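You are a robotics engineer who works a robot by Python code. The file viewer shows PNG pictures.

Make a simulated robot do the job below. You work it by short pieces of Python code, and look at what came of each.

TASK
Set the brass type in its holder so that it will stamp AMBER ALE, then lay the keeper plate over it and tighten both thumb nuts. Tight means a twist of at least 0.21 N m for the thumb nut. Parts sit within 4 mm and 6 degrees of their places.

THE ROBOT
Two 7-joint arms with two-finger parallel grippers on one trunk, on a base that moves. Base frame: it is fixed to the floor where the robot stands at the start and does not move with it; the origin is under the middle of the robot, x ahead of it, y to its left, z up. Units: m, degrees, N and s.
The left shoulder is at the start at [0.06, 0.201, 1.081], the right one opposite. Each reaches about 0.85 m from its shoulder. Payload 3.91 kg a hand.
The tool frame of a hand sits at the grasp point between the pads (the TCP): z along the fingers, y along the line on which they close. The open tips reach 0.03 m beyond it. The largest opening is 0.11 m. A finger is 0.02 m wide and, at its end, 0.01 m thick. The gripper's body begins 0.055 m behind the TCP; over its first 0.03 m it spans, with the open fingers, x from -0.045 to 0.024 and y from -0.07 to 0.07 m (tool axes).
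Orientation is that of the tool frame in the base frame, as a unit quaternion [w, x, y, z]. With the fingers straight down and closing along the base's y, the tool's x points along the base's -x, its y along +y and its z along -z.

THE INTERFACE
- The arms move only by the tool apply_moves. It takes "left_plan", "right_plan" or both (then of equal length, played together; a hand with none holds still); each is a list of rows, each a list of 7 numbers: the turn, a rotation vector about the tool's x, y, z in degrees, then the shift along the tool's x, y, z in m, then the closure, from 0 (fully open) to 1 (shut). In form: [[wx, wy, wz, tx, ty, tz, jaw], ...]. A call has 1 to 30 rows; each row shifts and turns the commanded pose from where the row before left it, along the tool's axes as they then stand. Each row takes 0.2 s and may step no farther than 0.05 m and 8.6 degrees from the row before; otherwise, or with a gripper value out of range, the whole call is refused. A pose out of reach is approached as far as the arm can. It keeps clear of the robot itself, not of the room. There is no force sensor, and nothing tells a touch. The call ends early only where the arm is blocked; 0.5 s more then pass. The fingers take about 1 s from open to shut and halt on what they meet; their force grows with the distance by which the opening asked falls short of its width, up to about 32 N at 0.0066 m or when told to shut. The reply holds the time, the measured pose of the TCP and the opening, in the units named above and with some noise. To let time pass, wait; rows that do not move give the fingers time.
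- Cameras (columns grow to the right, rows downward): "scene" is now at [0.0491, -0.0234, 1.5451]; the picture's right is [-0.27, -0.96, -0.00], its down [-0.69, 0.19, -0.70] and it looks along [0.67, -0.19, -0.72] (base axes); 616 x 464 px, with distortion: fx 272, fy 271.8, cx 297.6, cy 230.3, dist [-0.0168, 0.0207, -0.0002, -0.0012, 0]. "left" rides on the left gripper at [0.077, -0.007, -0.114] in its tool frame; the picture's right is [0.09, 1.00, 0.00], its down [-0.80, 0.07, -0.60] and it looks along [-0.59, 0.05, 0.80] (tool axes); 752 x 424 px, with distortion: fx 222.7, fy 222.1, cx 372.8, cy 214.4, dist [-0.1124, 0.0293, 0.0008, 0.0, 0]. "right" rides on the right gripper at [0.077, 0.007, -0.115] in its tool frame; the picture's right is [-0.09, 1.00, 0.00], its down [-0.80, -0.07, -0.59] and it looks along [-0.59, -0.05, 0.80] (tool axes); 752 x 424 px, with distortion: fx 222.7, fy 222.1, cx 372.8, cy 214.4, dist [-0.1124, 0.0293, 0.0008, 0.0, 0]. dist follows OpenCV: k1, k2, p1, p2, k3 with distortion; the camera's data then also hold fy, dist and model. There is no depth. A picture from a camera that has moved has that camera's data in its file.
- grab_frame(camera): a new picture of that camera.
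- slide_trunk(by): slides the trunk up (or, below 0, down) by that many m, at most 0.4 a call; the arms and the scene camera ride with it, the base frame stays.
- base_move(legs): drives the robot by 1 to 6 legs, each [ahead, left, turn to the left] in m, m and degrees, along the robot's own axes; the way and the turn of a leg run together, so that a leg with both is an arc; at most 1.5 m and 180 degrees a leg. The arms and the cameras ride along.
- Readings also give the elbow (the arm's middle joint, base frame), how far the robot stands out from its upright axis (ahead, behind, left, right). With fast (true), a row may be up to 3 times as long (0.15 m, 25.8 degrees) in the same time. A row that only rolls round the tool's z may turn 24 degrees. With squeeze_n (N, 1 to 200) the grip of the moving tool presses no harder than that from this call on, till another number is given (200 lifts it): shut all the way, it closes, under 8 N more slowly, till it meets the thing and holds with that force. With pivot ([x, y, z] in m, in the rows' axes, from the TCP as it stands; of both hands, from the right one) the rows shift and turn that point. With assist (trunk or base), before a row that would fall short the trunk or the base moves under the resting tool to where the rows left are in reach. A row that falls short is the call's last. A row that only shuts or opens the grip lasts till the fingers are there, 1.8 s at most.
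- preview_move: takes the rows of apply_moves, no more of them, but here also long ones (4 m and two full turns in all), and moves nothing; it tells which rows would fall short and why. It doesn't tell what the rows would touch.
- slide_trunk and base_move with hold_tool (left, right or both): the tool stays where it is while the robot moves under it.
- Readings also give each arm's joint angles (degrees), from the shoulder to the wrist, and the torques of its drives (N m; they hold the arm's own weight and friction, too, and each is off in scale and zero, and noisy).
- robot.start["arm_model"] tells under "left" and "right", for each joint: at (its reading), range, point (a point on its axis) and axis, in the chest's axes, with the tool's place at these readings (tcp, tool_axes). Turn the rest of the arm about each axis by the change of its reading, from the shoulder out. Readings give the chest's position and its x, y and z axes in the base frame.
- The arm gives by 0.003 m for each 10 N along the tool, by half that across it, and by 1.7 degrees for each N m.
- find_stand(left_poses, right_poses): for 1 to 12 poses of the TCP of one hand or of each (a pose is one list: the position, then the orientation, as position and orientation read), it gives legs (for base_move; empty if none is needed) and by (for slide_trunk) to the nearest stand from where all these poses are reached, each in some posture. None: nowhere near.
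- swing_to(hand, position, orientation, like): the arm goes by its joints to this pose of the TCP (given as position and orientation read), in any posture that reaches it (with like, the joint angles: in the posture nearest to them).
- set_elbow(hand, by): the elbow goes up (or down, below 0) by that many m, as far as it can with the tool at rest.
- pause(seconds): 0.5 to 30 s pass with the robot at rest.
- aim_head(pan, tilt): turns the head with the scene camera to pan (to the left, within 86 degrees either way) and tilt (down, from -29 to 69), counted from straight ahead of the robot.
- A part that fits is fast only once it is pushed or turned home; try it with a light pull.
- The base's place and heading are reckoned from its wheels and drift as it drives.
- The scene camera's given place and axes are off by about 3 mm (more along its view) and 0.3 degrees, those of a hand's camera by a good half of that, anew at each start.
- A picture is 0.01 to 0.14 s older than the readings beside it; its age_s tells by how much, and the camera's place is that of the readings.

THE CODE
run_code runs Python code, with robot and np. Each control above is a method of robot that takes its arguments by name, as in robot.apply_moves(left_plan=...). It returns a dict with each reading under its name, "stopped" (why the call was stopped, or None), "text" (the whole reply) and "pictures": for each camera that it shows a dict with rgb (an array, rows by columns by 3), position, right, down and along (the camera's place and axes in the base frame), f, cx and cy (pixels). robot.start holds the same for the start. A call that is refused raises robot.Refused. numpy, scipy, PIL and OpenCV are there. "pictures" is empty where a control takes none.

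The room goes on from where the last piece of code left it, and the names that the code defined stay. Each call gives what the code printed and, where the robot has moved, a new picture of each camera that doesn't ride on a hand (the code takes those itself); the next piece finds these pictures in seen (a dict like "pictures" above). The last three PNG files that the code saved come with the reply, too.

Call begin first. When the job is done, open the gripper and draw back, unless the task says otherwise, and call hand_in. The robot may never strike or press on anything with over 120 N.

Request:
begin()

```text
The code runs in /workdir/runs/start0.
time_s: 0.0
left_position: [0.3779, -0.0099, 1.1969]
left_orientation: [-0.001, 0.0, 1.0, 0.001]
left_gripper_width: 0.1099
left_joint angles: [-45.1, 24.3, -1.3, 80.4, -13.8, 89.5, 45.7]
left_joint torques: [-3.01, -8.3, 1.53, -6.54, 0.04, 0.1, 0.01]
left_elbow: [0.1583, 0.2169, 1.4027]
right_position: [0.1834, -0.5688, 1.1521]
right_orientation: [0.0, 0.0, 1.0, 0.0]
right_gripper_width: 0.1102
right_joint angles: [49.8, -5.6, -12.5, 86.5, -10.4, 81.1, -62.5]
right_joint torques: [-0.66, -8.07, 1.11, -5.65, -0.03, 0.05, -0.03]
right_elbow: [0.0377, -0.2938, 1.4054]
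trunk travel left (down, up): [-0.525, 0.065]
robot x, y, heading: [0.0027, 0.0011, -0.0]
stands out: [0.43, 0.287, 0.298, 0.638]
chest position: [0.0009, -0.0009, 1.0815]
chest axes: [[1.0, 0.0, -0.0009], [0.0, 1.0, 0.0011], [0.0009, -0.0011, 1.0]]
head pan, tilt: [-15.6, 45.9]
at 0 s; pictures: scene
```

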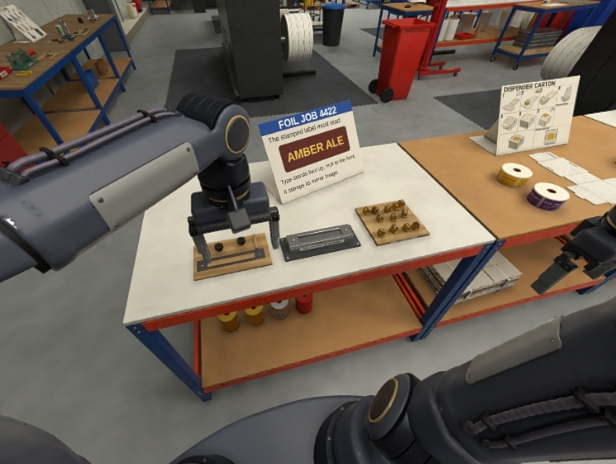

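```python
import numpy as np, cv2, json
from PIL import Image
print({k:(v if k not in ('pictures',) else None) for k,v in robot.start.items()})
def save(pic,name,scale=1,crop=None):
    a=pic['rgb']
    if crop is not None: a=a[crop[1]:crop[3],crop[0]:crop[2]]
    if scale!=1: a=cv2.resize(a,None,fx=scale,fy=scale,interpolation=cv2.INTER_CUBIC)
    Image.fromarray(a).save(name)
r=robot.grab_frame(camera='left')
print({k:v for k,v in r['pictures']['left'].items() if k!='rgb'})
save(r['pictures']['left'],'l.png',2)
s=robot.grab_frame(camera='scene')['pictures']['scene']
save(s,'s.png',4,(170,90,470,310))
r=robot.grab_frame(camera='right')
save(r['pictures']['right'],'r.png',2)
```

```text
{'stopped': None, 'text': 'time_s: 0.0\nleft_position: [0.3779, -0.0099, 1.1969]\nleft_orientation: [-0.001, 0.0, 1.0, 0.001]\nleft_gripper_width: 0.1099\nleft_joint angles: [-45.1, 24.3, -1.3, 80.4, -13.8, 89.5, 45.7]\nleft_joint torques: [-3.01, -8.3, 1.53, -6.54, 0.04, 0.1, 0.01]\nleft_elbow: [0.1583, 0.2169, 1.4027]\nright_position: [0.1834, -0.5688, 1.1521]\nright_orientation: [0.0, 0.0, 1.0, 0.0]\nright_gripper_width: 0.1102\nright_joint angles: [49.8, -5.6, -12.5, 86.5, -10.4, 81.1, -62.5]\nright_joint torques: [-0.66, -8.07, 1.11, -5.65, -0.03, 0.05, -0.03]\nright_elbow: [0.0377, -0.2938, 1.4054]\ntrunk travel left (down, up): [-0.525, 0.065]\nrobot x, y, heading: [0.0027, 0.0011, -0.0]\nstands out: [0.43, 0.287, 0.298, 0.638]\nchest position: [0.0009, -0.0009, 1.0815]\nchest axes: [[1.0, 0.0, -0.0009], [0.0, 1.0, 0.0011], [0.0009, -0.0011, 1.0]]\nhead pan, tilt: [-15.6, 45.9]', 'time_s': 0.0, 'left_position': [0.3779, -0.0099, 1.1969], 'left_orientation': [-0.001, 0.0, 1.0, 0.001], 'left_gripper_width': 0.1099, 'left_joint angles': [-45.1, 24.3, -1.3, 80.4, -13.8, 89.5, 45.7], 'left_joint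 torques': [-3.01, -8.3, 1.53, -6.54, 0.04, 0.1, 0.01], 'left_elbow': [0.1583, 0.2169, 1.4027], 'right_position': [0.1834, -0.5688, 1.1521], 'right_orientation': [0.0, 0.0, 1.0, 0.0], 'right_gripper_width': 0.1102, 'right_joint angles': [49.8, -5.6, -12.5, 86.5, -10.4, 81.1, -62.5], 'right_joint torques': [-0.66, -8.07, 1.11, -5.65, -0.03, 0.05, -0.03], 'right_elbow': [0.0377, -0.2938, 1.4054], 'trunk travel left (down, up)': [-0.525, 0.065], 'robot x, y, heading': [0.0027, 0.0011, -0.0], 'stands out': [0.43, 0.287, 0.298, 0.638], 'chest position': [0.0009, -0.0009, 1.0815], 'chest axes': [[1.0, 0.0, -0.0009], [0.0, 1.0, 0.0011], [0.0009, -0.0011, 1.0]], 'head pan, tilt': [-15.6, 45.9], 'pictures': None, 'arm_model': {'left': {'at': [-45.1, 24.25, -1.34, 80.44, -13.78, 89.49, 45.65], 'range': [[-129.0, 129.0], [-84.0, 118.0], [-147.0, 147.0], [2.0, 152.0], [-164.0, 164.0], [-115.0, 115.0], [-172.0, 172.0]], 'point': [[0.0591, 0.1472, -0.1511], [0.059, 0.2026, 0.0001], [0.0883, 0.2067, 0.0971], [0.1567, 0.2162, 0.3234], [0.2265, 0.1448, 0.3226], [0.3748, -0.0069, 0.3211], [0.3748, -0.007, 0.2511]], 'axis': [[-0.0009, 0.3439, 0.939], [0.7085, 0.6628, -0.2421], [-0.289, -0.0404, -0.9565], [0.6933, 0.6802, -0.2382], [-0.6991, 0.715, 0.0074], [0.7151, 0.6991, 0.0], [-0.001, 0.0011, 1.0]], 'slides': [False, False, False, False, False, False, False], 'tcp': [0.375, -0.0071, 0.1161], 'tool_axes': [[-1.0, 0.0, -0.001], [0.0, 1.0, -0.001], [0.001, -0.0011, -1.0]]}, 'right': {'at': [49.8, -5.56, -12.54, 86.53, -10.44, 81.08, -62.48], 'range': [[-129.0, 129.0], [-84.0, 118.0], [-147.0, 147.0], [2.0, 152.0], [-164.0, 164.0], [-115.0, 115.0], [-172.0, 172.0]], 'point': [[0.0591, -0.1452, -0.1508], [0.059, -0.2003, 0.0005], [0.0525, -0.2277, 0.0979], [0.0375, -0.2918, 0.3252], [0.0831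, -0.3792, 0.3098], [0.18, -0.5651, 0.2772], [0.1801, -0.5652, 0.2072]], 'axis': [[0.0009, 0.3419, -0.9398], [0.7636, 0.6065, 0.2214], [-0.0635, -0.2707, 0.9606], [0.885, 0.4297, 0.1796], [0.4567, -0.8763, -0.1537], [0.8869, 0.4621, 0.0006], [0.0011, -0.0009, -1.0]], 'slides': [False, False, False, False, False, False, False], 'tcp': [0.1802, -0.5653, 0.0722], 'tool_axes': [[-1.0, 0.0, -0.0011], [0.0, 1.0, -0.0009], [0.0011, -0.0009, -1.0]]}}}
{'position': array([ 0.3028, -0.0164,  1.3113]), 'right': array([-8.840e-02,  9.961e-01,  2.000e-04]), 'down': array([0.8016, 0.0711, 0.5936]), 'along': array([ 0.5914,  0.0526, -0.8048]), 'f': 222.7, 'cx': 372.8, 'cy': 214.4, 'fy': 222.1, 'dist': array([-0.1124,  0.0293,  0.0008,  0.    ,  0.    ]), 'model': 'radial', 'age_s': 0.033}
at 0 s; pictures: l.png, s.png, r.png
```

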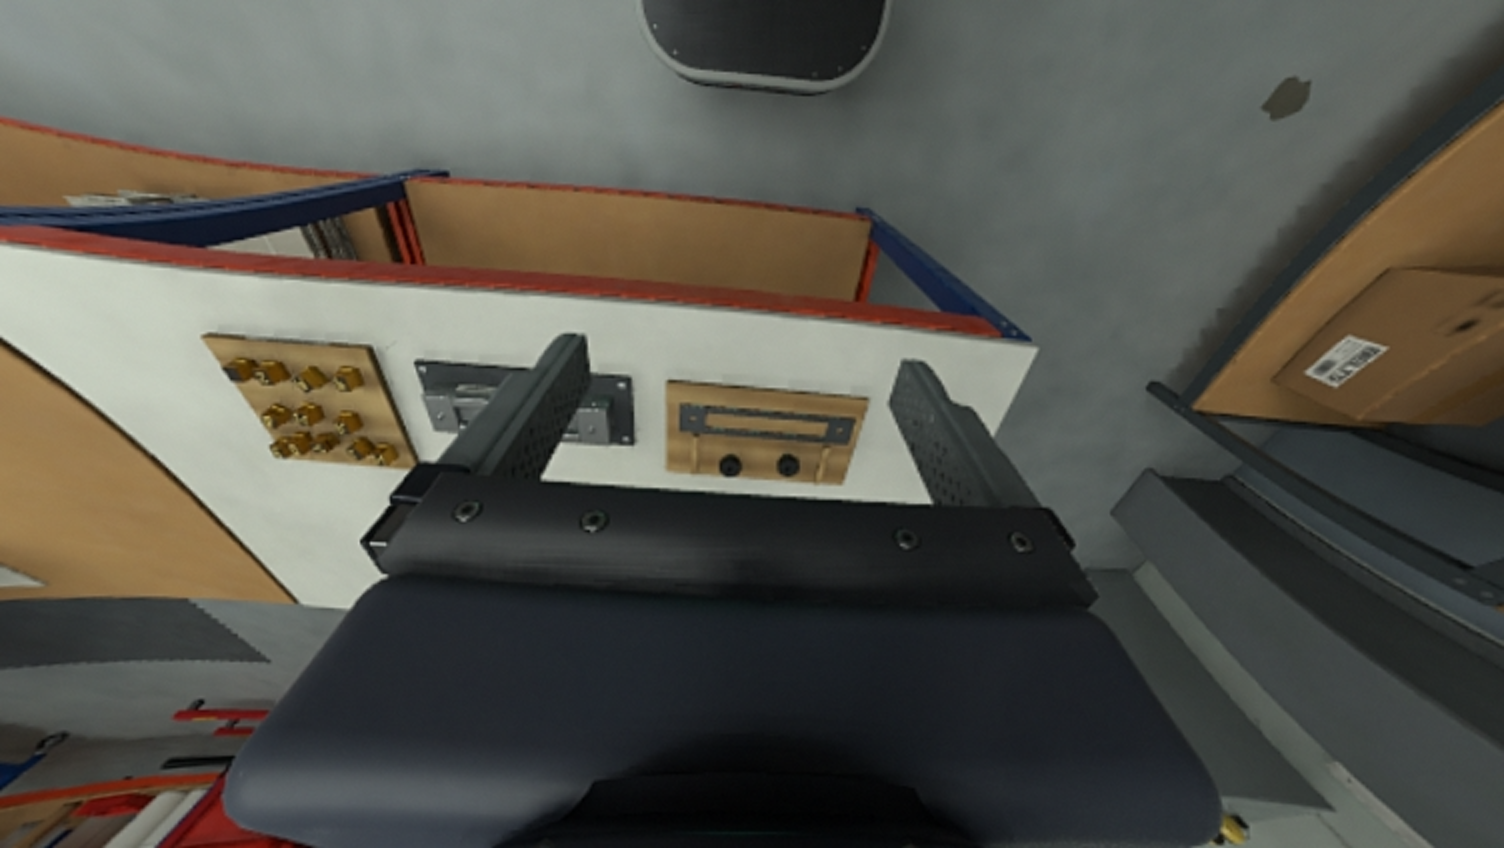

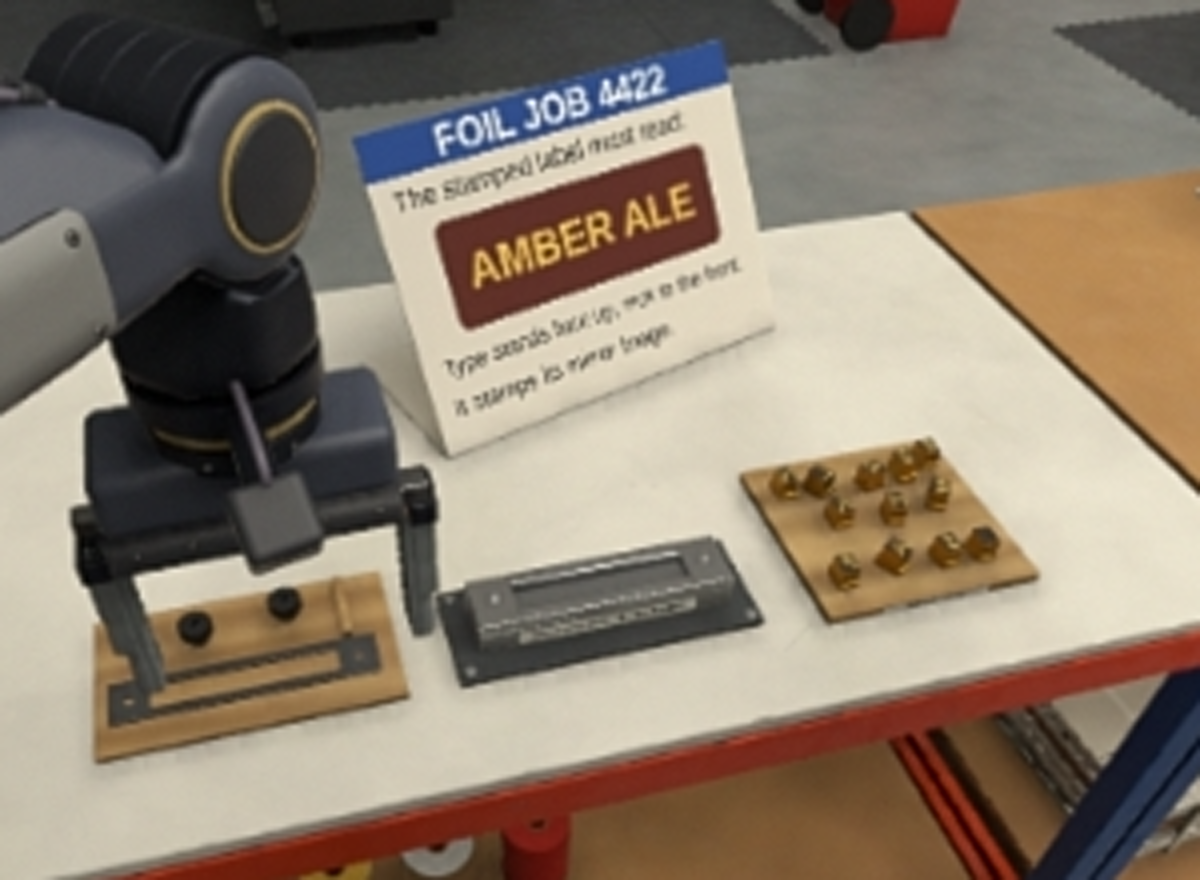

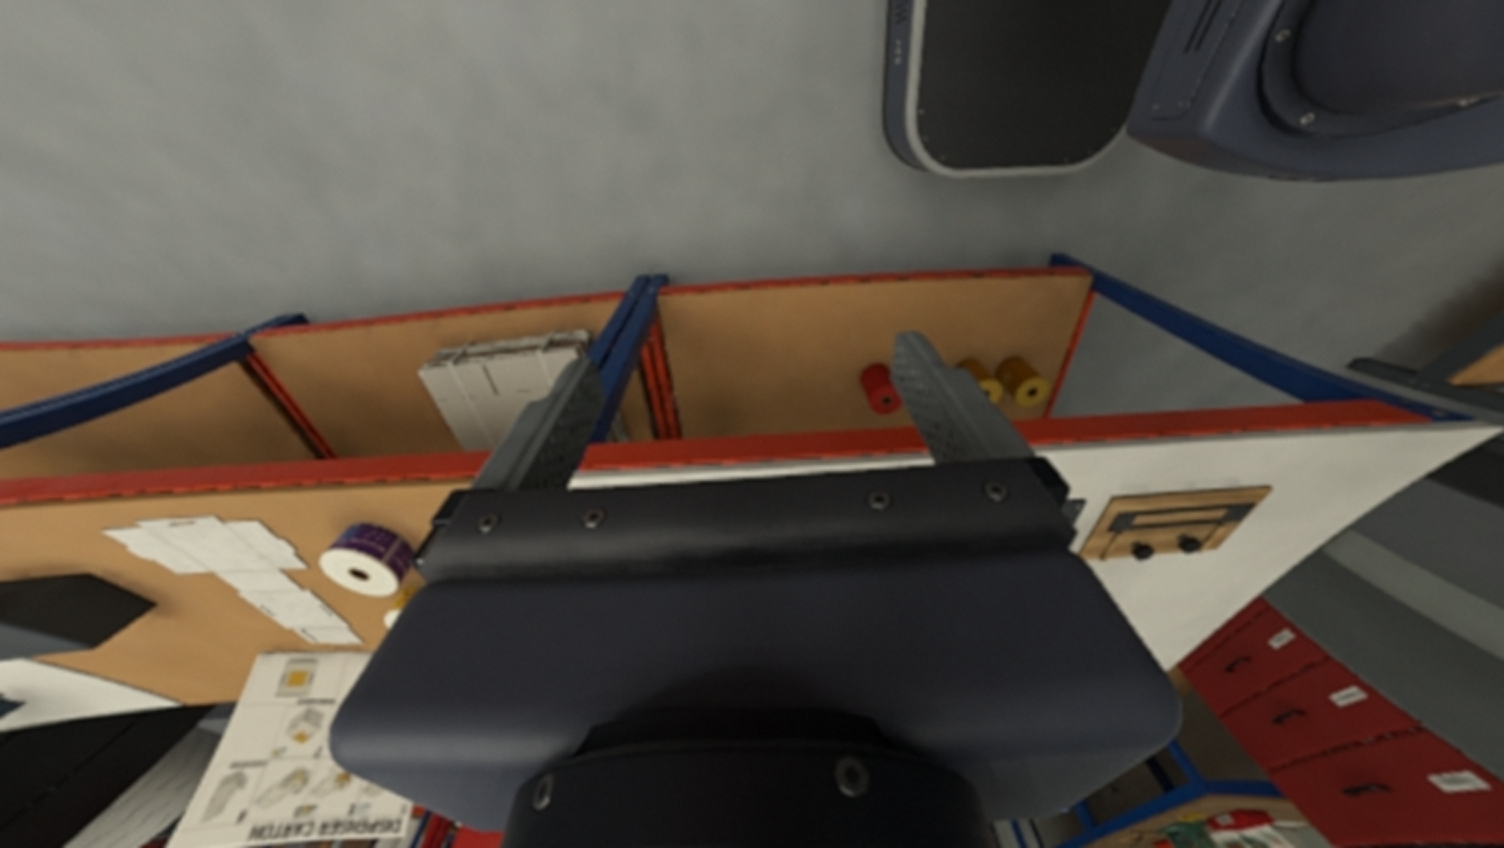

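```python
from scipy.spatial.transform import Rotation as Rot
import time
def Kd(p):
    K=np.array([[p['f'],0,p['cx']],[0,p.get('fy',p['f']),p['cy']],[0,0,1.]])
    return K,np.array(p.get('dist',np.zeros(5)),float)
def Rc(p):
    M=np.array([p['right'],p['down'],p['along']],float).T
    u,_,vt=np.linalg.svd(M); return u@vt
def ray(p,uv):
    K,d=Kd(p)
    x=cv2.undistortPointsIter(np.array(uv,float).reshape(-1,1,2),K,d,None,None,(cv2.TERM_CRITERIA_COUNT|cv2.TERM_CRITERIA_EPS,100,1e-9)).reshape(-1,2)
    v=np.c_[x,np.ones(len(x))]@Rc(p).T
    v/=np.linalg.norm(v,axis=1)[:,None]
    return v[0] if np.ndim(uv)==1 else v
def onz(p,uv,z):
    v=ray(p,uv); o=np.array(p['position'])
    if v.ndim==1: return o+v*(z-o[2])/v[2]
    return o+v*((z-o[2])/v[:,2])[:,None]
def proj(p,X):
    K,d=Kd(p); X=np.array(X,float)
    Y=(X.reshape(-1,3)-p['position'])@Rc(p)
    x=Y[:,0]/Y[:,2]; y=Y[:,1]/Y[:,2]; r2=x*x+y*y
    k=1+d[0]*r2+d[1]*r2*r2+d[4]*r2**3
    xd=x*k+2*d[2]*x*y+d[3]*(r2+2*x*x); yd=y*k+d[2]*(r2+2*y*y)+2*d[3]*x*y
    o=np.c_[K[0,0]*xd+K[0,2],K[1,1]*yd+K[1,2]]
    o[Y[:,2]<=0]=-1e4
    return o[0] if X.ndim==1 else o
def tri(obs):
    A=np.zeros((3,3));b=np.zeros(3)
    for p,uv in obs:
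        v=ray(p,uv);M=np.eye(3)-np.outer(v,v);A+=M;b+=M@p['position']
    X=np.linalg.solve(A,b)
    return X,[np.round(proj(p,X)-uv,1) for p,uv in obs]
L0=robot.grab_frame(camera='left')['pictures']['left']
S0=robot.grab_frame(camera='scene')['pictures']['scene']
def sc(u,v): return (170+(u+.5)/4-.5,90+(v+.5)/4-.5)
def h2(u,v): return ((u+.5)/2-.5,(v+.5)/2-.5)
np.set_printoptions(precision=4,suppress=True,linewidth=150)
for n,a,b in [('tablecorner',(123,323),h2(1036,345)),('ktray FL',sc(97,759),h2(868,398)),('ktray FR',sc(409,696),h2(667,381)),('nutL',sc(194,626),h2(788,465)),('nutR',sc(284,601),h2(730,465)),('holder FL',sc(463,685),h2(632,376)),('holder FR',sc(763,622),h2(415,361)),('tray FL',sc(832,620),h2(372,346)),('tray FR',sc(1038,574),h2(203,336)),('tray BL',sc(741,473),h2(417,467))]:
    print(n,tri([(S0,a),(L0,b)]))
```

```text
tablecorner (array([0.4815, 0.3319, 0.8643]), [array([-0.2, -0.2]), array([-0.1, -0.2])])
ktray FL (array([0.5654, 0.1494, 0.8734]), [array([-0.4, -0.2]), array([-0.3, -0.4])])
ktray FR (array([ 0.5799, -0.0867,  0.8466]), [array([ 0.2, -0.2]), array([ 0.3, -0.1])])
nutL (array([0.6757, 0.0708, 0.8744]), [array([-0.2, -0.2]), array([-0.2, -0.3])])
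nutR (array([ 0.6899, -0.0034,  0.8666]), [array([-0.,  0.]), array([-0., -0.])])
holder FL (array([ 0.5743, -0.1288,  0.8516]), [array([-0.1,  0.1]), array([-0.2,  0.1])])
holder FR (array([ 0.5603, -0.3811,  0.8689]), [array([ 0.1, -0.6]), array([ 0.4, -0.8])])
tray FL (array([ 0.5528, -0.4425,  0.8568]), [array([-0. ,  0.1]), array([-0.1,  0.2])])
tray FR (array([ 0.5427, -0.6284,  0.8733]), [array([ 0. , -0.5]), array([ 0.4, -0.7])])
tray BL (array([ 0.7246, -0.4326,  0.8784]), [array([-0., -0.]), array([ 0., -0.])])
at 0 s; pictures: none, as the robot has not moved
```

```python
R0=robot.grab_frame(camera='right')['pictures']['right']
for z in (0.05,0.15,0.25,0.35):
    print(z,onz(L0,(380,46),z),onz(R0,(500,88),z))
print('shelf edge',tri([(L0,h2(868,212)),(R0,h2(1060,258))]))
print('table edge',onz(S0,(123,323),.86),onz(S0,(497,240),.86),onz(S0,(300,284),.86))
print('card',onz(S0,sc(450,456),.86),onz(S0,sc(774,327),.86))
def q2R(q): return Rot.from_quat([q[1],q[2],q[3],q[0]]).as_matrix()
def R2q(R):
    q=Rot.from_matrix(R).as_quat(); return [float(q[3]),float(q[0]),float(q[1]),float(q[2])]
RD=np.array([[-1,0,0],[0,1,0],[0,0,-1.]])
def Rz(a): return Rot.from_euler('z',a,degrees=True).as_matrix()
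def Ry(a): return Rot.from_euler('y',a,degrees=True).as_matrix()
def Rx(a): return Rot.from_euler('x',a,degrees=True).as_matrix()
def ori(yaw=0,tilt=0): 
    # yaw about base z; tilt>0: about tool y so that the camera looks more straight down
    return Rz(yaw)@Ry(tilt)@RD
print(ori(0,30))
r=robot.grab_frame(camera='left'); print(r.keys()); print(r['text'])
```

```text
0.05 [0.2435 0.0125 0.05  ] [0.27   0.0639 0.05  ]
0.15 [0.2482 0.0102 0.15  ] [0.2565 0.0125 0.15  ]
0.25 [0.2529 0.0079 0.25  ] [ 0.243 -0.039  0.25 ]
0.35 [0.2576 0.0056 0.35  ] [ 0.2295 -0.0904  0.35  ]
shelf edge (array([ 0.505 ,  0.3453, -0.037 ]), [array([-0.8,  1.4]), array([ 0.8, -1.3])])
table edge [0.4837 0.3337 0.86  ] [ 0.4598 -0.8424  0.86  ] [ 0.4736 -0.149   0.86  ]
card [ 0.8422 -0.1826  0.86  ] [ 0.9599 -0.5803  0.86  ]
[[-0.866  0.    -0.5  ]
 [ 0.     1.     0.   ]
 [ 0.5    0.    -0.866]]
dict_keys(['stopped', 'text', 'taken', 'pictures'])
taken
at 0 s; pictures: none, as the robot has not moved
```

```python
r=robot.base_move(legs=[[0,-0.28,0],[0.11,0,0]])
print(r['text']); ST=r
```

```text
time_s: 3.1
left_position: [0.4873, -0.2935, 1.1953]
left_orientation: [-0.002, 0.0, 1.0, 0.001]
left_gripper_width: 0.1099
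left_joint angles: [-45.1, 24.3, -1.3, 80.4, -13.8, 89.6, 45.7]
left_joint torques: [-3.22, -8.24, 1.63, -6.77, 0.09, 0.15, -0.02]
left_elbow: [0.2666, -0.0683, 1.4042]
right_position: [0.2929, -0.8509, 1.1518]
right_orientation: [-0.002, 0.0, 1.0, 0.001]
right_gripper_width: 0.1102
right_joint angles: [49.8, -5.5, -12.5, 86.4, -10.5, 81.2, -62.4]
right_joint torques: [-0.88, -8.46, 1.05, -5.85, -0.12, 0.12, -0.02]
right_elbow: [0.1491, -0.5764, 1.4043]
trunk travel left (down, up): [-0.525, 0.065]
robot x, y, heading: [0.1104, -0.2822, 0.2]
stands out: [0.431, 0.287, 0.298, 0.638]
chest position: [0.1118, -0.2845, 1.0813]
chest axes: [[1.0, -0.0005, -0.0015], [0.0005, 1.0, 0.0011], [0.0015, -0.0011, 1.0]]
head pan, tilt: [-15.6, 45.9]
at 3 s; pictures: scene
```

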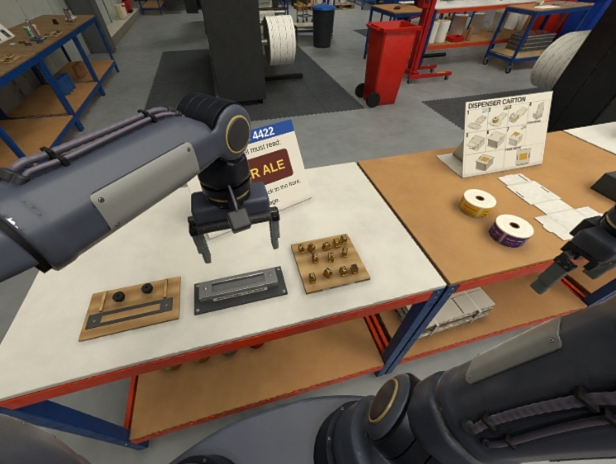

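```python
JAW={'left':0.,'right':0.}
def pose(h,r=None):
    r=r or ST
    return np.array(r[h+'_position']),q2R(r[h+'_orientation'])
def mkrows(p0,R0,p1,R1,jaw,step=0.03,astep=7.5,nmin=1):
    rv=Rot.from_matrix(R0.T@R1).as_rotvec(degrees=True)
    ang=np.linalg.norm(rv)
    n=max(nmin,int(np.ceil(np.linalg.norm(p1-p0)/step-1e-9)),int(np.ceil(ang/astep-1e-9)))
    rows=[];R=R0.copy();dR=Rot.from_rotvec(rv/n,degrees=True).as_matrix()
    for i in range(n):
        t=R.T@((p1-p0)/n)
        rows.append([*map(float,rv/n),*map(float,t),float(jaw)])
        R=R@dR
    return rows
def play(h,rows,**kw):
    global ST
    for i in range(0,len(rows),30):
        r=robot.apply_moves(**{h+'_plan':rows[i:i+30]},**kw); ST=r
        if r['stopped']:
            print('STOPPED',r['stopped']); break
    return r
def rep(h):
    p,R=pose(h)
    e=Rot.from_matrix(R@RD.T).as_euler('ZYX',degrees=True)
    print(h,'p',p,'ypr',np.round(e,1),'w',ST[h+'_gripper_width'],'q',ST[h+'_joint angles'],'t',ST['time_s'])
def go(h,p1,R1=None,jaw=None,step=0.03,astep=7.5,nmin=1,quiet=False,**kw):
    p0,R0=pose(h)
    if R1 is None: R1=R0
    if jaw is not None: JAW[h]=jaw
    r=play(h,mkrows(p0,R0,np.array(p1,float),R1,JAW[h],step,astep,nmin),**kw)
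    if not quiet: rep(h)
    return r
def grab(h): return robot.grab_frame(camera=h)['pictures'][h]
r=go('left',[0.58,-0.25,0.98],ori(0,0))
print(r['text']); print(r['pictures'].keys())
L1=grab('left'); save(L1,'l.png',2)
```

```text
left p [ 0.5809 -0.2503  0.9807] ypr [-0.  -0.1  0.1] w 0.1099 q [-29.4, 41.5, -6.0, 91.4, -17.2, 56.9, 35.2] t 5.6
time_s: 5.6
left_position: [0.5809, -0.2503, 0.9807]
left_orientation: [0.001, 0.0, 1.0, 0.001]
left_gripper_width: 0.1099
left_joint angles: [-29.4, 41.5, -6.0, 91.4, -17.2, 56.9, 35.2]
left_joint torques: [-4.07, -12.51, 1.51, -5.71, 0.01, 0.17, -0.05]
left_elbow: [0.3647, -0.1011, 1.3557]
right_position: [0.2913, -0.851, 1.152]
right_orientation: [-0.001, 0.0, 1.0, 0.001]
right_gripper_width: 0.1102
right_joint angles: [49.8, -5.5, -12.5, 86.5, -10.4, 81.2, -62.5]
right_joint torques: [-0.59, -8.11, 1.0, -5.55, -0.03, 0.05, -0.03]
right_elbow: [0.1477, -0.5753, 1.4052]
left joints allow a turn about the tool's z of: [230.0, -190.0]
trunk travel left (down, up): [-0.525, 0.065]
robot x, y, heading: [0.1103, -0.2822, 0.2]
stands out: [0.526, 0.287, 0.295, 0.638]
chest position: [0.1115, -0.2845, 1.0813]
chest axes: [[1.0, -0.0006, -0.0013], [0.0006, 1.0, 0.0011], [0.0013, -0.0011, 1.0]]
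head pan, tilt: [-15.6, 45.9]
dict_keys([])
at 6 s; pictures: scene, l.png
```

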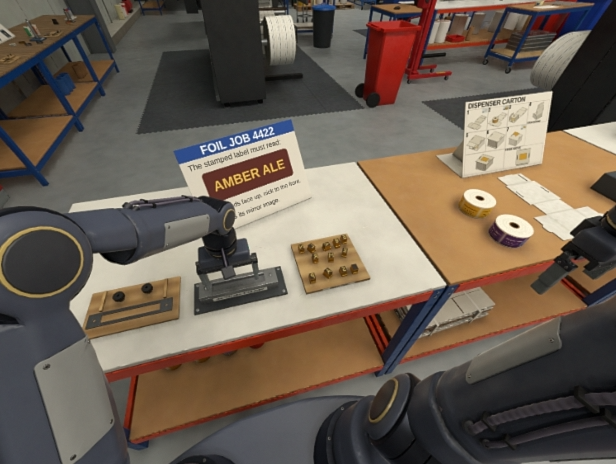

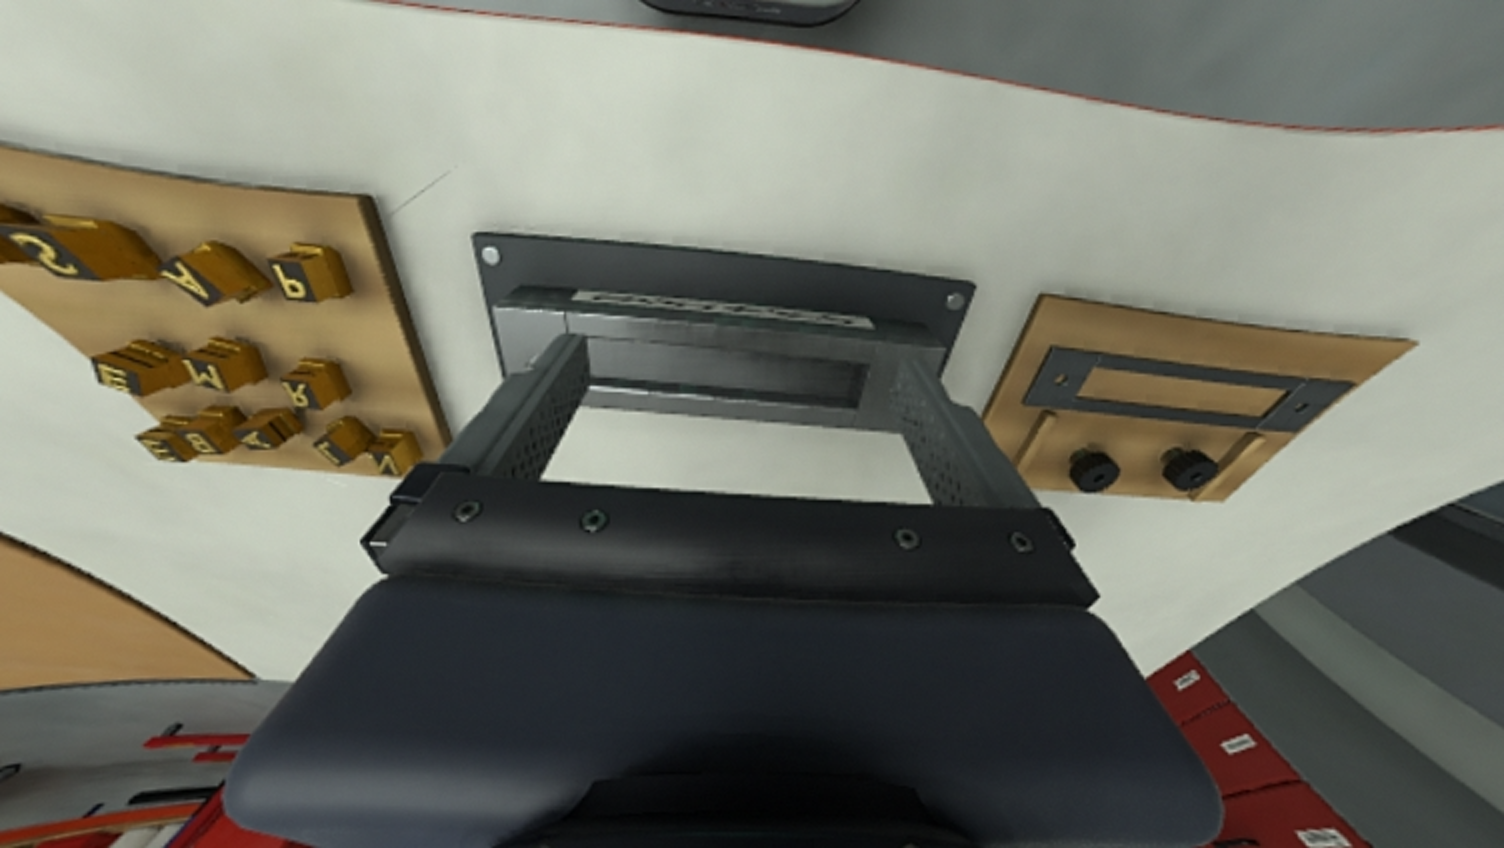

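```python
def ortho(p,z,x0,x1,y0,y1,res=0.00025,grid=0.01,lab=True):
    # picture as seen from the robot: x up, y to the left
    xs=np.arange(x1,x0,-res); ys=np.arange(y1,y0,-res)
    Y,X=np.meshgrid(ys,xs)
    uv=proj(p,np.c_[X.ravel(),Y.ravel(),np.full(X.size,z)]).reshape(*X.shape,2).astype(np.float32)
    im=cv2.remap(p['rgb'],uv[...,0],uv[...,1],cv2.INTER_CUBIC)
    if lab:
        for x in np.arange(np.ceil(x0/grid)*grid,x1,grid):
            v=int(round((x1-x)/res)); cv2.line(im,(0,v),(8,v),(255,0,0),1); cv2.putText(im,'%d'%round(x*1000),(10,v+4),0,0.35,(255,0,0),1)
        for y in np.arange(np.ceil(y0/grid)*grid,y1,grid):
            u=int(round((y1-y)/res)); cv2.line(im,(u,0),(u,8),(255,0,0),1); cv2.putText(im,'%d'%round(y*1000),(u-14,20),0,0.33,(255,0,0),1)
    return im
def sv(a,name): Image.fromarray(a).save(name)
def gam(a,g=0.7): return (255*(a/255.)**g).astype(np.uint8)
H=[]
for p in ([0.66,-0.25,0.95],[0.66,-0.20,0.95],[0.66,-0.30,0.95],[0.62,-0.25,0.95]):
    go('left',p,ori(0,0)); H.append(grab('left'))
save(H[0],'a.png',3,(140,0,620,260)); save(H[1],'b.png',3,(100,0,580,260)); save(H[3],'c.png',3,(140,0,620,260))
```

```text
left p [ 0.6588 -0.2489  0.9506] ypr [0.  0.  0.1] w 0.1099 q [-23.7, 53.6, -5.7, 73.4, -16.4, 61.1, 29.0] t 6.8
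left p [ 0.6607 -0.1995  0.9493] ypr [-0.   0.1 -0.5] w 0.1099 q [-19.0, 49.9, -6.2, 77.1, -16.6, 59.4, 24.2] t 7.7
left p [ 0.66   -0.3007  0.951 ] ypr [0.1 0.1 0.5] w 0.1099 q [-28.2, 58.3, -5.4, 67.4, -15.4, 64.0, 33.0] t 9.0
left p [ 0.6183 -0.2508  0.9476] ypr [ 0.  -0.3 -0.3] w 0.1099 q [-26.2, 48.7, -6.5, 84.3, -16.6, 55.5, 31.9] t 10.1
at 10 s; pictures: scene, a.png, b.png, c.png
```

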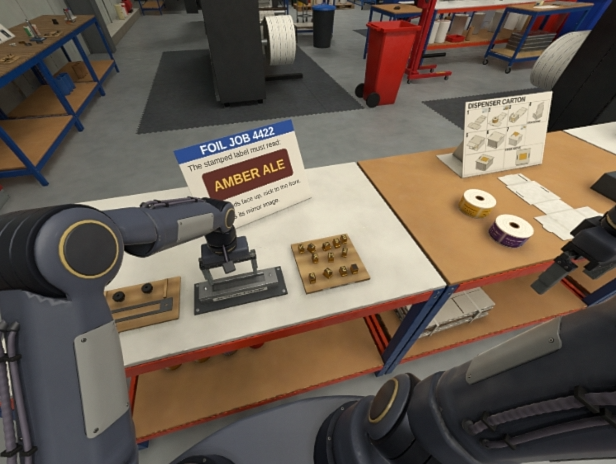

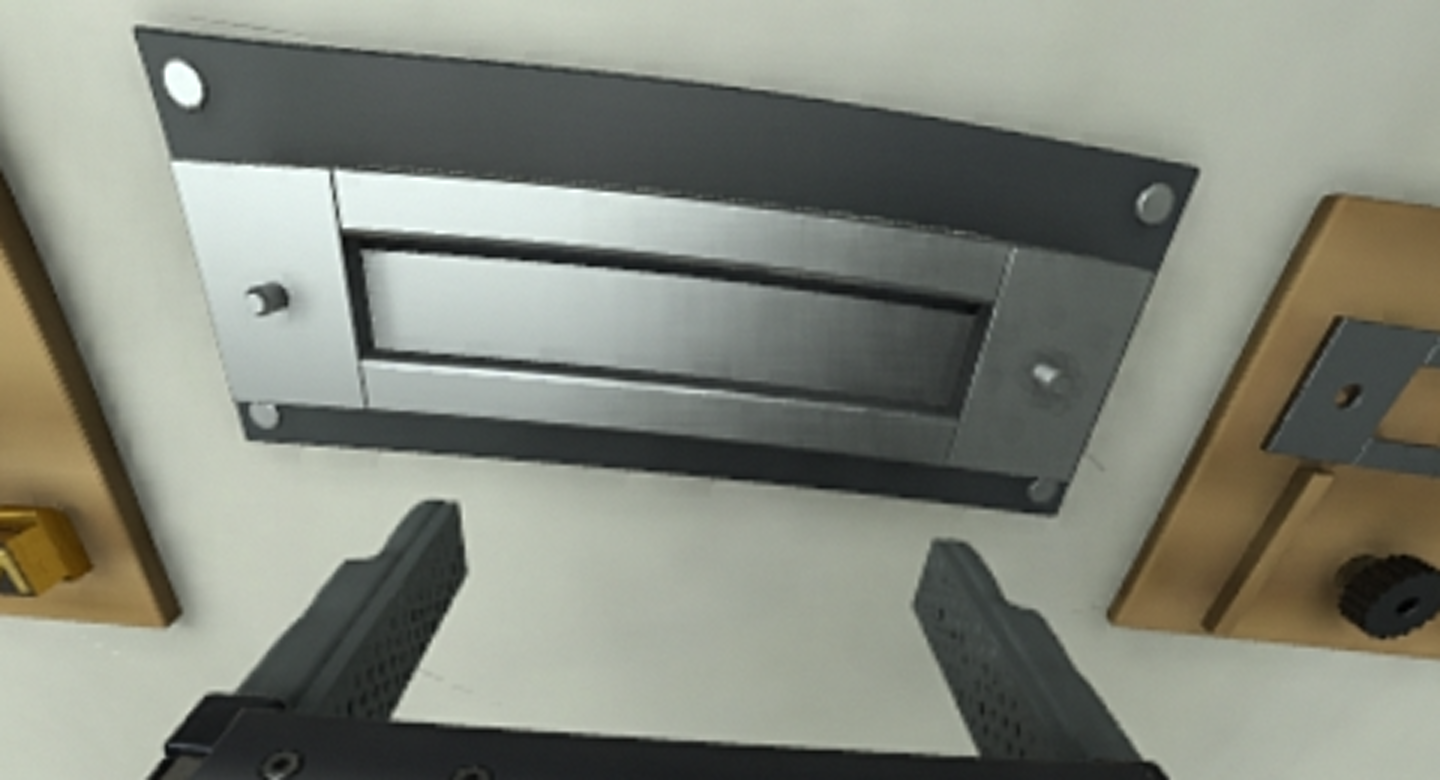

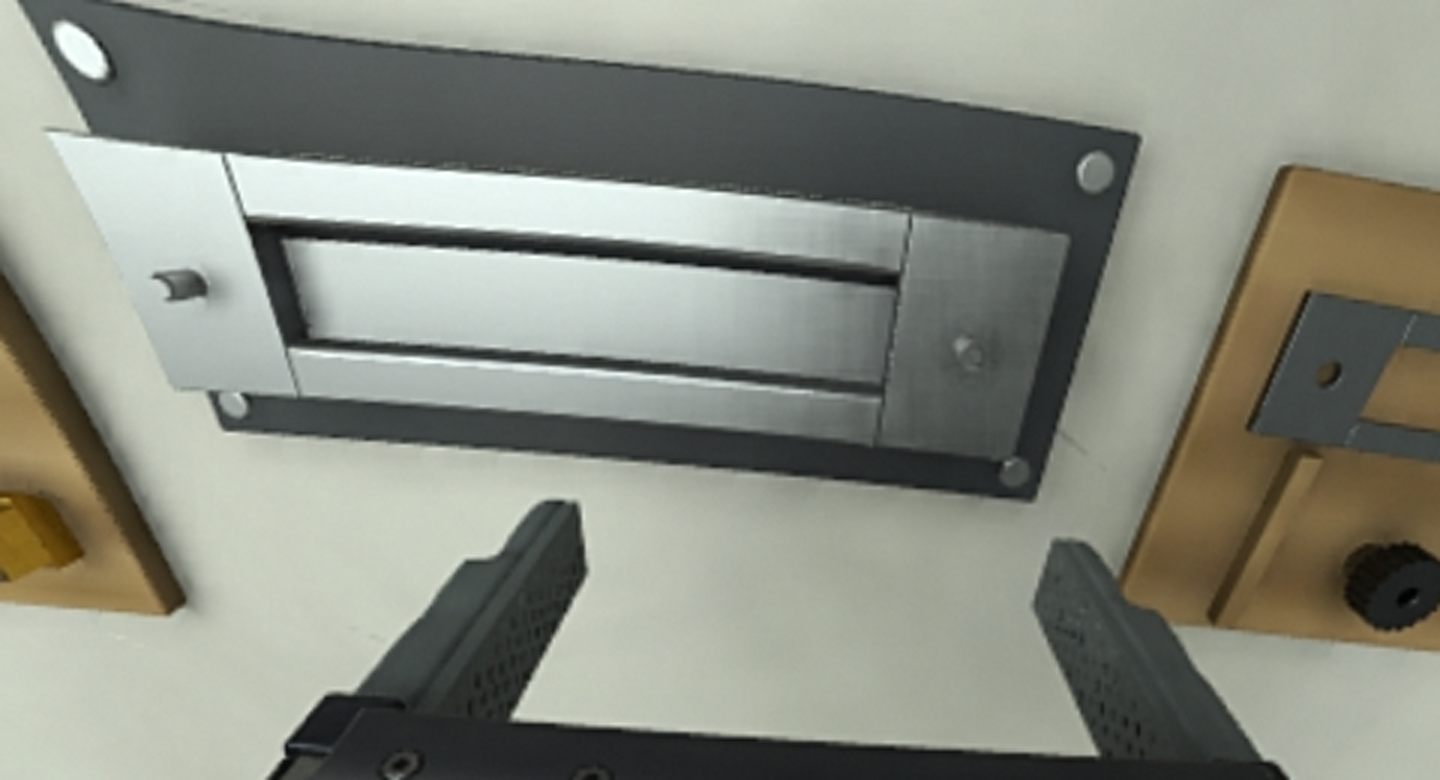

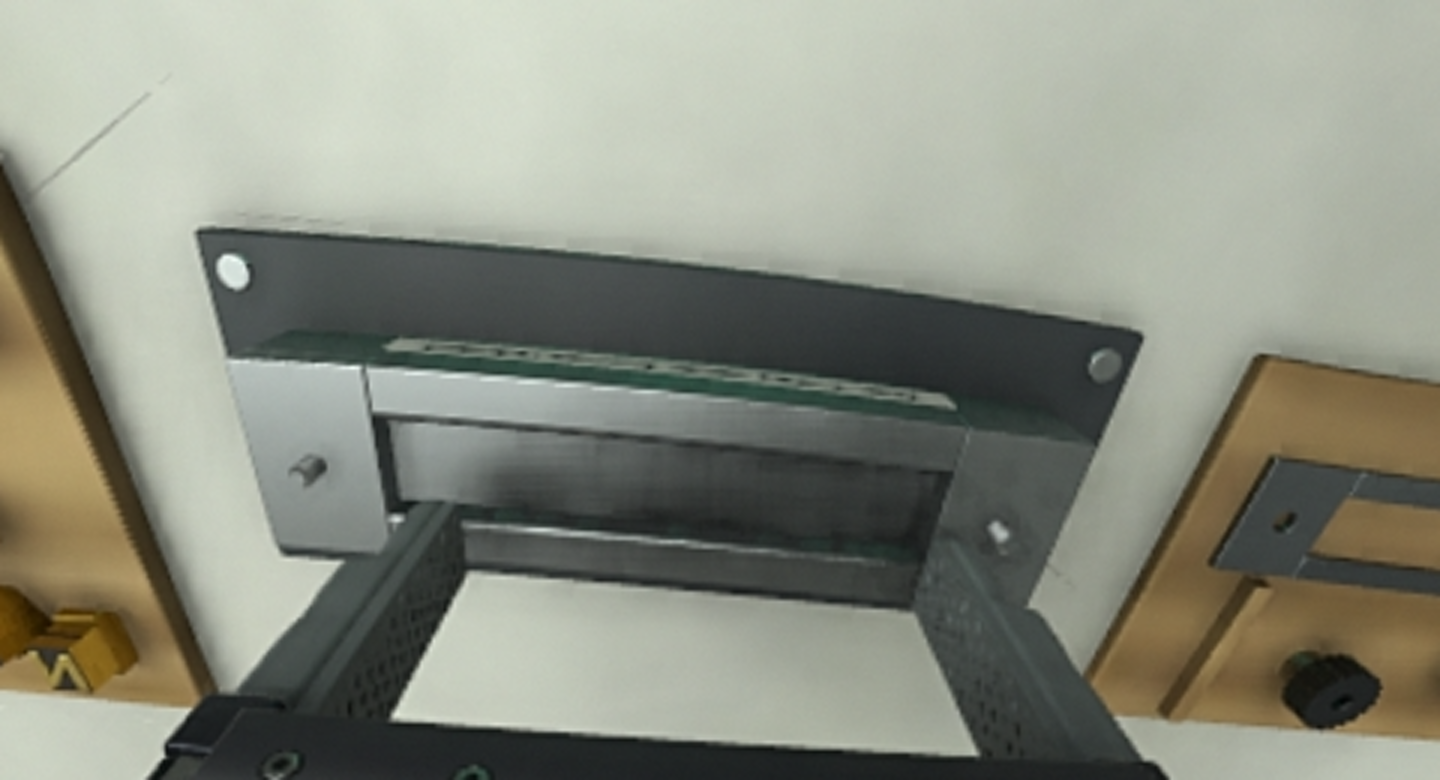

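```python
def cr(u,v,x0,y0,s): return (x0+(u+.5)/s-.5,y0+(v+.5)/s-.5)
A=lambda u,v:cr(u,v,140,0,3); B=lambda u,v:cr(u,v,100,0,3); C=A
pts={'screwFR':[(183,84),(81,50),(233,271)],'screwFL':[(1154,203),(1094,171),(1104,365)],'topFR':[(172,160),(47,129),(229,358)],'topFL':[(1153,270),(1070,235),(1094,443)],
'studRtip':[(256,303),(162,288),(298,475)],'studLtip':[(1043,373),(963,348),(997,531)],'seamFR':[(333,170),(224,154),(365,365)],'seamFL':[(1016,247),(911,211),(968,428)],
'slotFRtop':[(341,231),(246,217),(372,413)],'slotFLtop':[(994,303),(901,272),(952,472)],'floorFR':[(362,251),(282,238),(388,421)],'plateFR':[(135,27),None,(196,229)],'plateFL':[(1198,168),(1141,135),(1143,333)],
'slotBRtop':[(360,359),(287,347),None],'slotBLtop':[(959,417),(881,397),None],'floorBR':[(375,348),(308,338),None],'nut':[(1407,604),(1407,596),(1343,700)],'khole':[(1348,396),(1329,374),(1285,521)]}
for k,v in pts.items():
    obs=[(p,f(*u)) for p,f,u in zip((H[0],H[1],H[3]),(A,B,C),v) if u]
    print(k,*tri(obs))
go('left',[0.62,-0.25,0.98])
for i in range(3):
    play('left',[[0,0,0,0,0,0,0]]*2); rep('left')
for i in range(3):
    ST=robot.pause(seconds=0.5); rep('left')
```

```text
screwFR [ 0.5717 -0.3814  0.8693] [array([0.9, 0.3]), array([-0.2, -0.2]), array([-0.7, -0. ])]
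screwFL [ 0.5756 -0.1393  0.8734] [array([-0.6,  0.3]), array([ 0.4, -0.7]), array([0.1, 0.3])]
topFR [ 0.5869 -0.3682  0.9006] [array([1.4, 0.3]), array([-0.1, -0.3]), array([-1.1,  0.1])]
topFL [ 0.5897 -0.1509  0.9016] [array([-1. ,  0.2]), array([ 0.2, -0.5]), array([0.6, 0.3])]
studRtip [ 0.6135 -0.3525  0.9088] [array([ 0.4, -0.3]), array([ 0.5, -0.2]), array([-0.8,  0.5])]
studLtip [ 0.6153 -0.1703  0.9051] [array([-0.5,  0.4]), array([ 0.2, -0.7]), array([0.2, 0.2])]
seamFR [ 0.5873 -0.3336  0.9004] [array([0.5, 0.3]), array([ 0.2, -0.6]), array([-0.6,  0.3])]
seamFL [ 0.5892 -0.1863  0.9047] [array([-1.1, -0.4]), array([ 0.3, -0.2]), array([0.7, 0.5])]
slotFRtop [ 0.5991 -0.334   0.9001] [array([0.6, 0.1]), array([ 0.1, -0.1]), array([-0.6,  0.1])]
slotFLtop [ 0.6014 -0.1864  0.9027] [array([-0.6, -0.2]), array([ 0.3, -0.2]), array([0.2, 0.4])]
floorFR [ 0.6041 -0.3341  0.8908] [array([0.4, 0. ]), array([-0.1,  0.1]), array([-0.2, -0.1])]
plateFR [ 0.562  -0.39    0.8673] [array([0.8, 0.2]), array([-0.6, -0. ])]
plateFL [ 0.5663 -0.1282  0.8683] [array([-0.8,  0.4]), array([ 0.3, -0.6]), array([0.3, 0.2])]
slotBRtop [ 0.6277 -0.3354  0.899 ] [array([-0., -0.]), array([0., 0.])]
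slotBLtop [ 0.6284 -0.1875  0.9055] [array([-0.1,  0.6]), array([ 0.1, -0.6])]
floorBR [ 0.6268 -0.3344  0.8917] [array([0. , 0.3]), array([-0. , -0.3])]
nut [ 0.6732 -0.0062  0.8936] [array([-0.9, -0.1]), array([ 0.9, -0.6]), array([-0.1,  0.5])]
khole [ 0.6144 -0.0563  0.8752] [array([-0.8, -0.1]), array([ 0.5, -0.3]), array([0.2, 0.4])]
left p [ 0.6207 -0.2496  0.981 ] ypr [ 0.  -0.2 -0.3] w 0.1099 q [-26.9, 46.0, -6.2, 82.2, -16.1, 60.4, 31.3] t 11.5
left p [ 0.6209 -0.2495  0.9812] ypr [ 0.  -0.2 -0.3] w 0.1099 q [-26.9, 46.0, -6.2, 82.2, -16.1, 60.4, 31.3] t 12.0
left p [ 0.6209 -0.2495  0.9812] ypr [ 0.  -0.2 -0.3] w 0.1099 q [-26.9, 46.0, -6.2, 82.2, -16.1, 60.4, 31.3] t 12.5
left p [ 0.6209 -0.2495  0.9812] ypr [ 0.  -0.2 -0.3] w 0.1099 q [-26.9, 46.0, -6.2, 82.2, -16.1, 60.4, 31.3] t 13.0
left p [ 0.6209 -0.2495  0.9812] ypr [ 0.  -0.2 -0.3] w 0.1099 q [-26.9, 46.0, -6.2, 82.2, -16.1, 60.4, 31.3] t 13.5
left p [ 0.6209 -0.2495  0.9812] ypr [ 0.  -0.2 -0.3] w 0.1099 q [-26.9, 46.0, -6.2, 82.2, -16.1, 60.4, 31.3] t 14.0
left p [ 0.6209 -0.2495  0.9812] ypr [ 0.  -0.2 -0.3] w 0.1099 q [-26.9, 46.0, -6.2, 82.2, -16.1, 60.4, 31.3] t 14.5
at 15 s; pictures: scene
```

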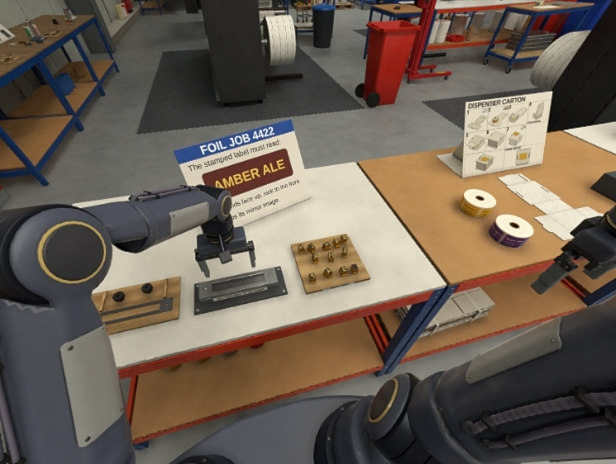

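```python
def P(h='left'): return np.array(ST[h+'_position'])
p00=P()
for ax in (3,4,5):
    out=[]
    for d in [1]*5+[-1]*10+[1]*5:
        row=[0]*7; row[ax]=d*0.0005
        play('left',[row,[0]*7]); out.append((P()-p00)*1000)
    print(ax); print(np.round(np.array(out).T,1))
rep('left')
```

```text
3
[[-1.1 -1.9 -1.8 -1.7 -1.7 -1.7 -1.7 -1.7 -0.6 -1.   0.6  0.5  0.5  1.8  1.7  1.6  0.   0.2  0.5 -1.2]
 [ 0.7  0.8  0.9  0.1  0.   0.   0.   0.   1.4  0.3  0.8  0.8  0.8  1.4  1.4  1.4  1.2  1.2 -0.5  0.8]
 [-0.1 -0.6 -0.5  0.  -0.1 -0.1  0.   0.   0.4 -0.7  0.9  0.8  0.8  0.5  0.3  0.3 -0.9 -0.7 -0.2  0.3]]
4
[[-0.9 -0.7 -0.4 -0.1 -0.1 -0.1 -0.1 -0.9 -0.9 -1.1  0.  -0.1 -0.2 -0.2 -0.2 -0.2 -0.2 -0.2  1.4 -1. ]
 [ 1.6  1.8  1.8  2.2  2.2  2.1  2.1  2.2  2.2 -0.2  0.4 -0.9 -1.  -1.6 -1.5 -1.5 -1.5 -1.5 -0.3  0.1]
 [-1.  -0.7 -0.4 -0.2 -0.1 -0.1 -0.1 -0.2 -0.2  0.6 -0.2  0.5  0.4 -0.1 -0.2 -0.2 -0.2 -0.2  0.7 -0.6]]
5
[[-1.   0.2  0.1  0.1 -0.3 -0.3 -1.3 -1.2 -0.1  0.  -0.1  0.   0.  -0.2 -0.5 -0.2 -0.2 -1.  -0.7 -0.7]
 [ 0.1  0.5  1.   1.   0.4 -0.1 -0.4 -0.3  1.2  1.2  1.2  1.3  1.3  1.1 -0.2  0.2 -0.4  1.2  1.   1. ]
 [-0.5 -0.8 -1.9 -1.9 -2.2 -1.8 -1.7 -1.6 -1.3 -1.3 -1.4  0.9  0.9  1.3  2.9  3.1  2.4 -0.1  0.2  0.1]]
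left p [ 0.6202 -0.2485  0.9813] ypr [ 0.  -0.2 -0.3] w 0.1099 q [-27.0, 45.8, -6.2, 82.4, -16.1, 60.3, 31.3] t 46.1
at 46 s; pictures: scene
```

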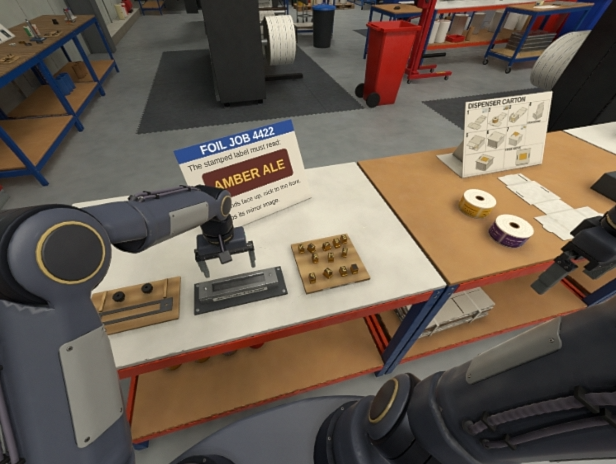

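```python
CMD={'left':(p00+np.array([-.0003,.0006,-.0001]),RD.copy()),'right':pose('right')}
def go(h,p1=None,R1=None,jaw=None,step=0.03,astep=7.5,nmin=1,quiet=False,hold=0,**kw):
    p0,R0=CMD[h]
    if R1 is None: R1=R0
    if p1 is None: p1=p0
    if jaw is not None: JAW[h]=jaw
    p1=np.array(p1,float)
    r=play(h,mkrows(p0,R0,p1,R1,JAW[h],step,astep,nmin)+[[0,0,0,0,0,0,float(JAW[h])]]*hold,**kw)
    CMD[h]=(p1,R1)
    pm,Rm=pose(h); ea=np.degrees(Rot.from_matrix(Rm@R1.T).magnitude())
    if r['stopped'] or 'short' in r['text']:
        print(r['text']); CMD[h]=(pm,Rm); raise RuntimeError('stopped')
    if not quiet: rep(h); print('    err mm',np.round((pm-p1)*1000,1),'deg',round(ea,2))
    return r
def grab(h,wait=True):
    global ST
    if wait: ST=robot.pause(seconds=0.5)
    p=robot.grab_frame(camera=h)['pictures'][h]
    if h!='scene': p['tcp']=pose(h); p['w']=ST[h+'_gripper_width']
    return p
go('left',[0.55,-0.26,0.97],ori(0,-20))
a=grab('left'); save(a,'a.png',3,(140,80,620,340))
go('left',[0.66,0.03,0.97],ori(0,0))
K0=grab('left'); save(K0,'b.png',3,(140,0,620,260))
go('left',[0.70,0.03,0.94],ori(0,-25))
K1=grab('left'); save(K1,'c.png',3,(140,0,620,260))
```

```text
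left p [ 0.5502 -0.2603  0.9693] ypr [  0.2 -20.   -0.4] w 0.1099 q [-47.0, 36.4, -19.3, 112.0, -32.7, 29.5, 56.6] t 47.3
    err mm [ 0.2 -0.3 -0.7] deg 0.36
left p [0.6617 0.0288 0.9685] ypr [-0.5 -0.3 -0.3] w 0.1099 q [3.3, 39.3, -8.9, 76.7, -15.6, 61.2, -3.3] t 50.7
    err mm [ 1.7 -1.2 -1.5] deg 0.67
left p [0.7003 0.0307 0.9394] ypr [  0.  -25.4  -0.1] w 0.1099 q [5.3, 37.4, -9.1, 90.3, -17.7, 24.4, -1.4] t 52.5
    err mm [ 0.3  0.7 -0.6] deg 0.42
at 53 s; pictures: scene, a.png, b.png, c.png
```

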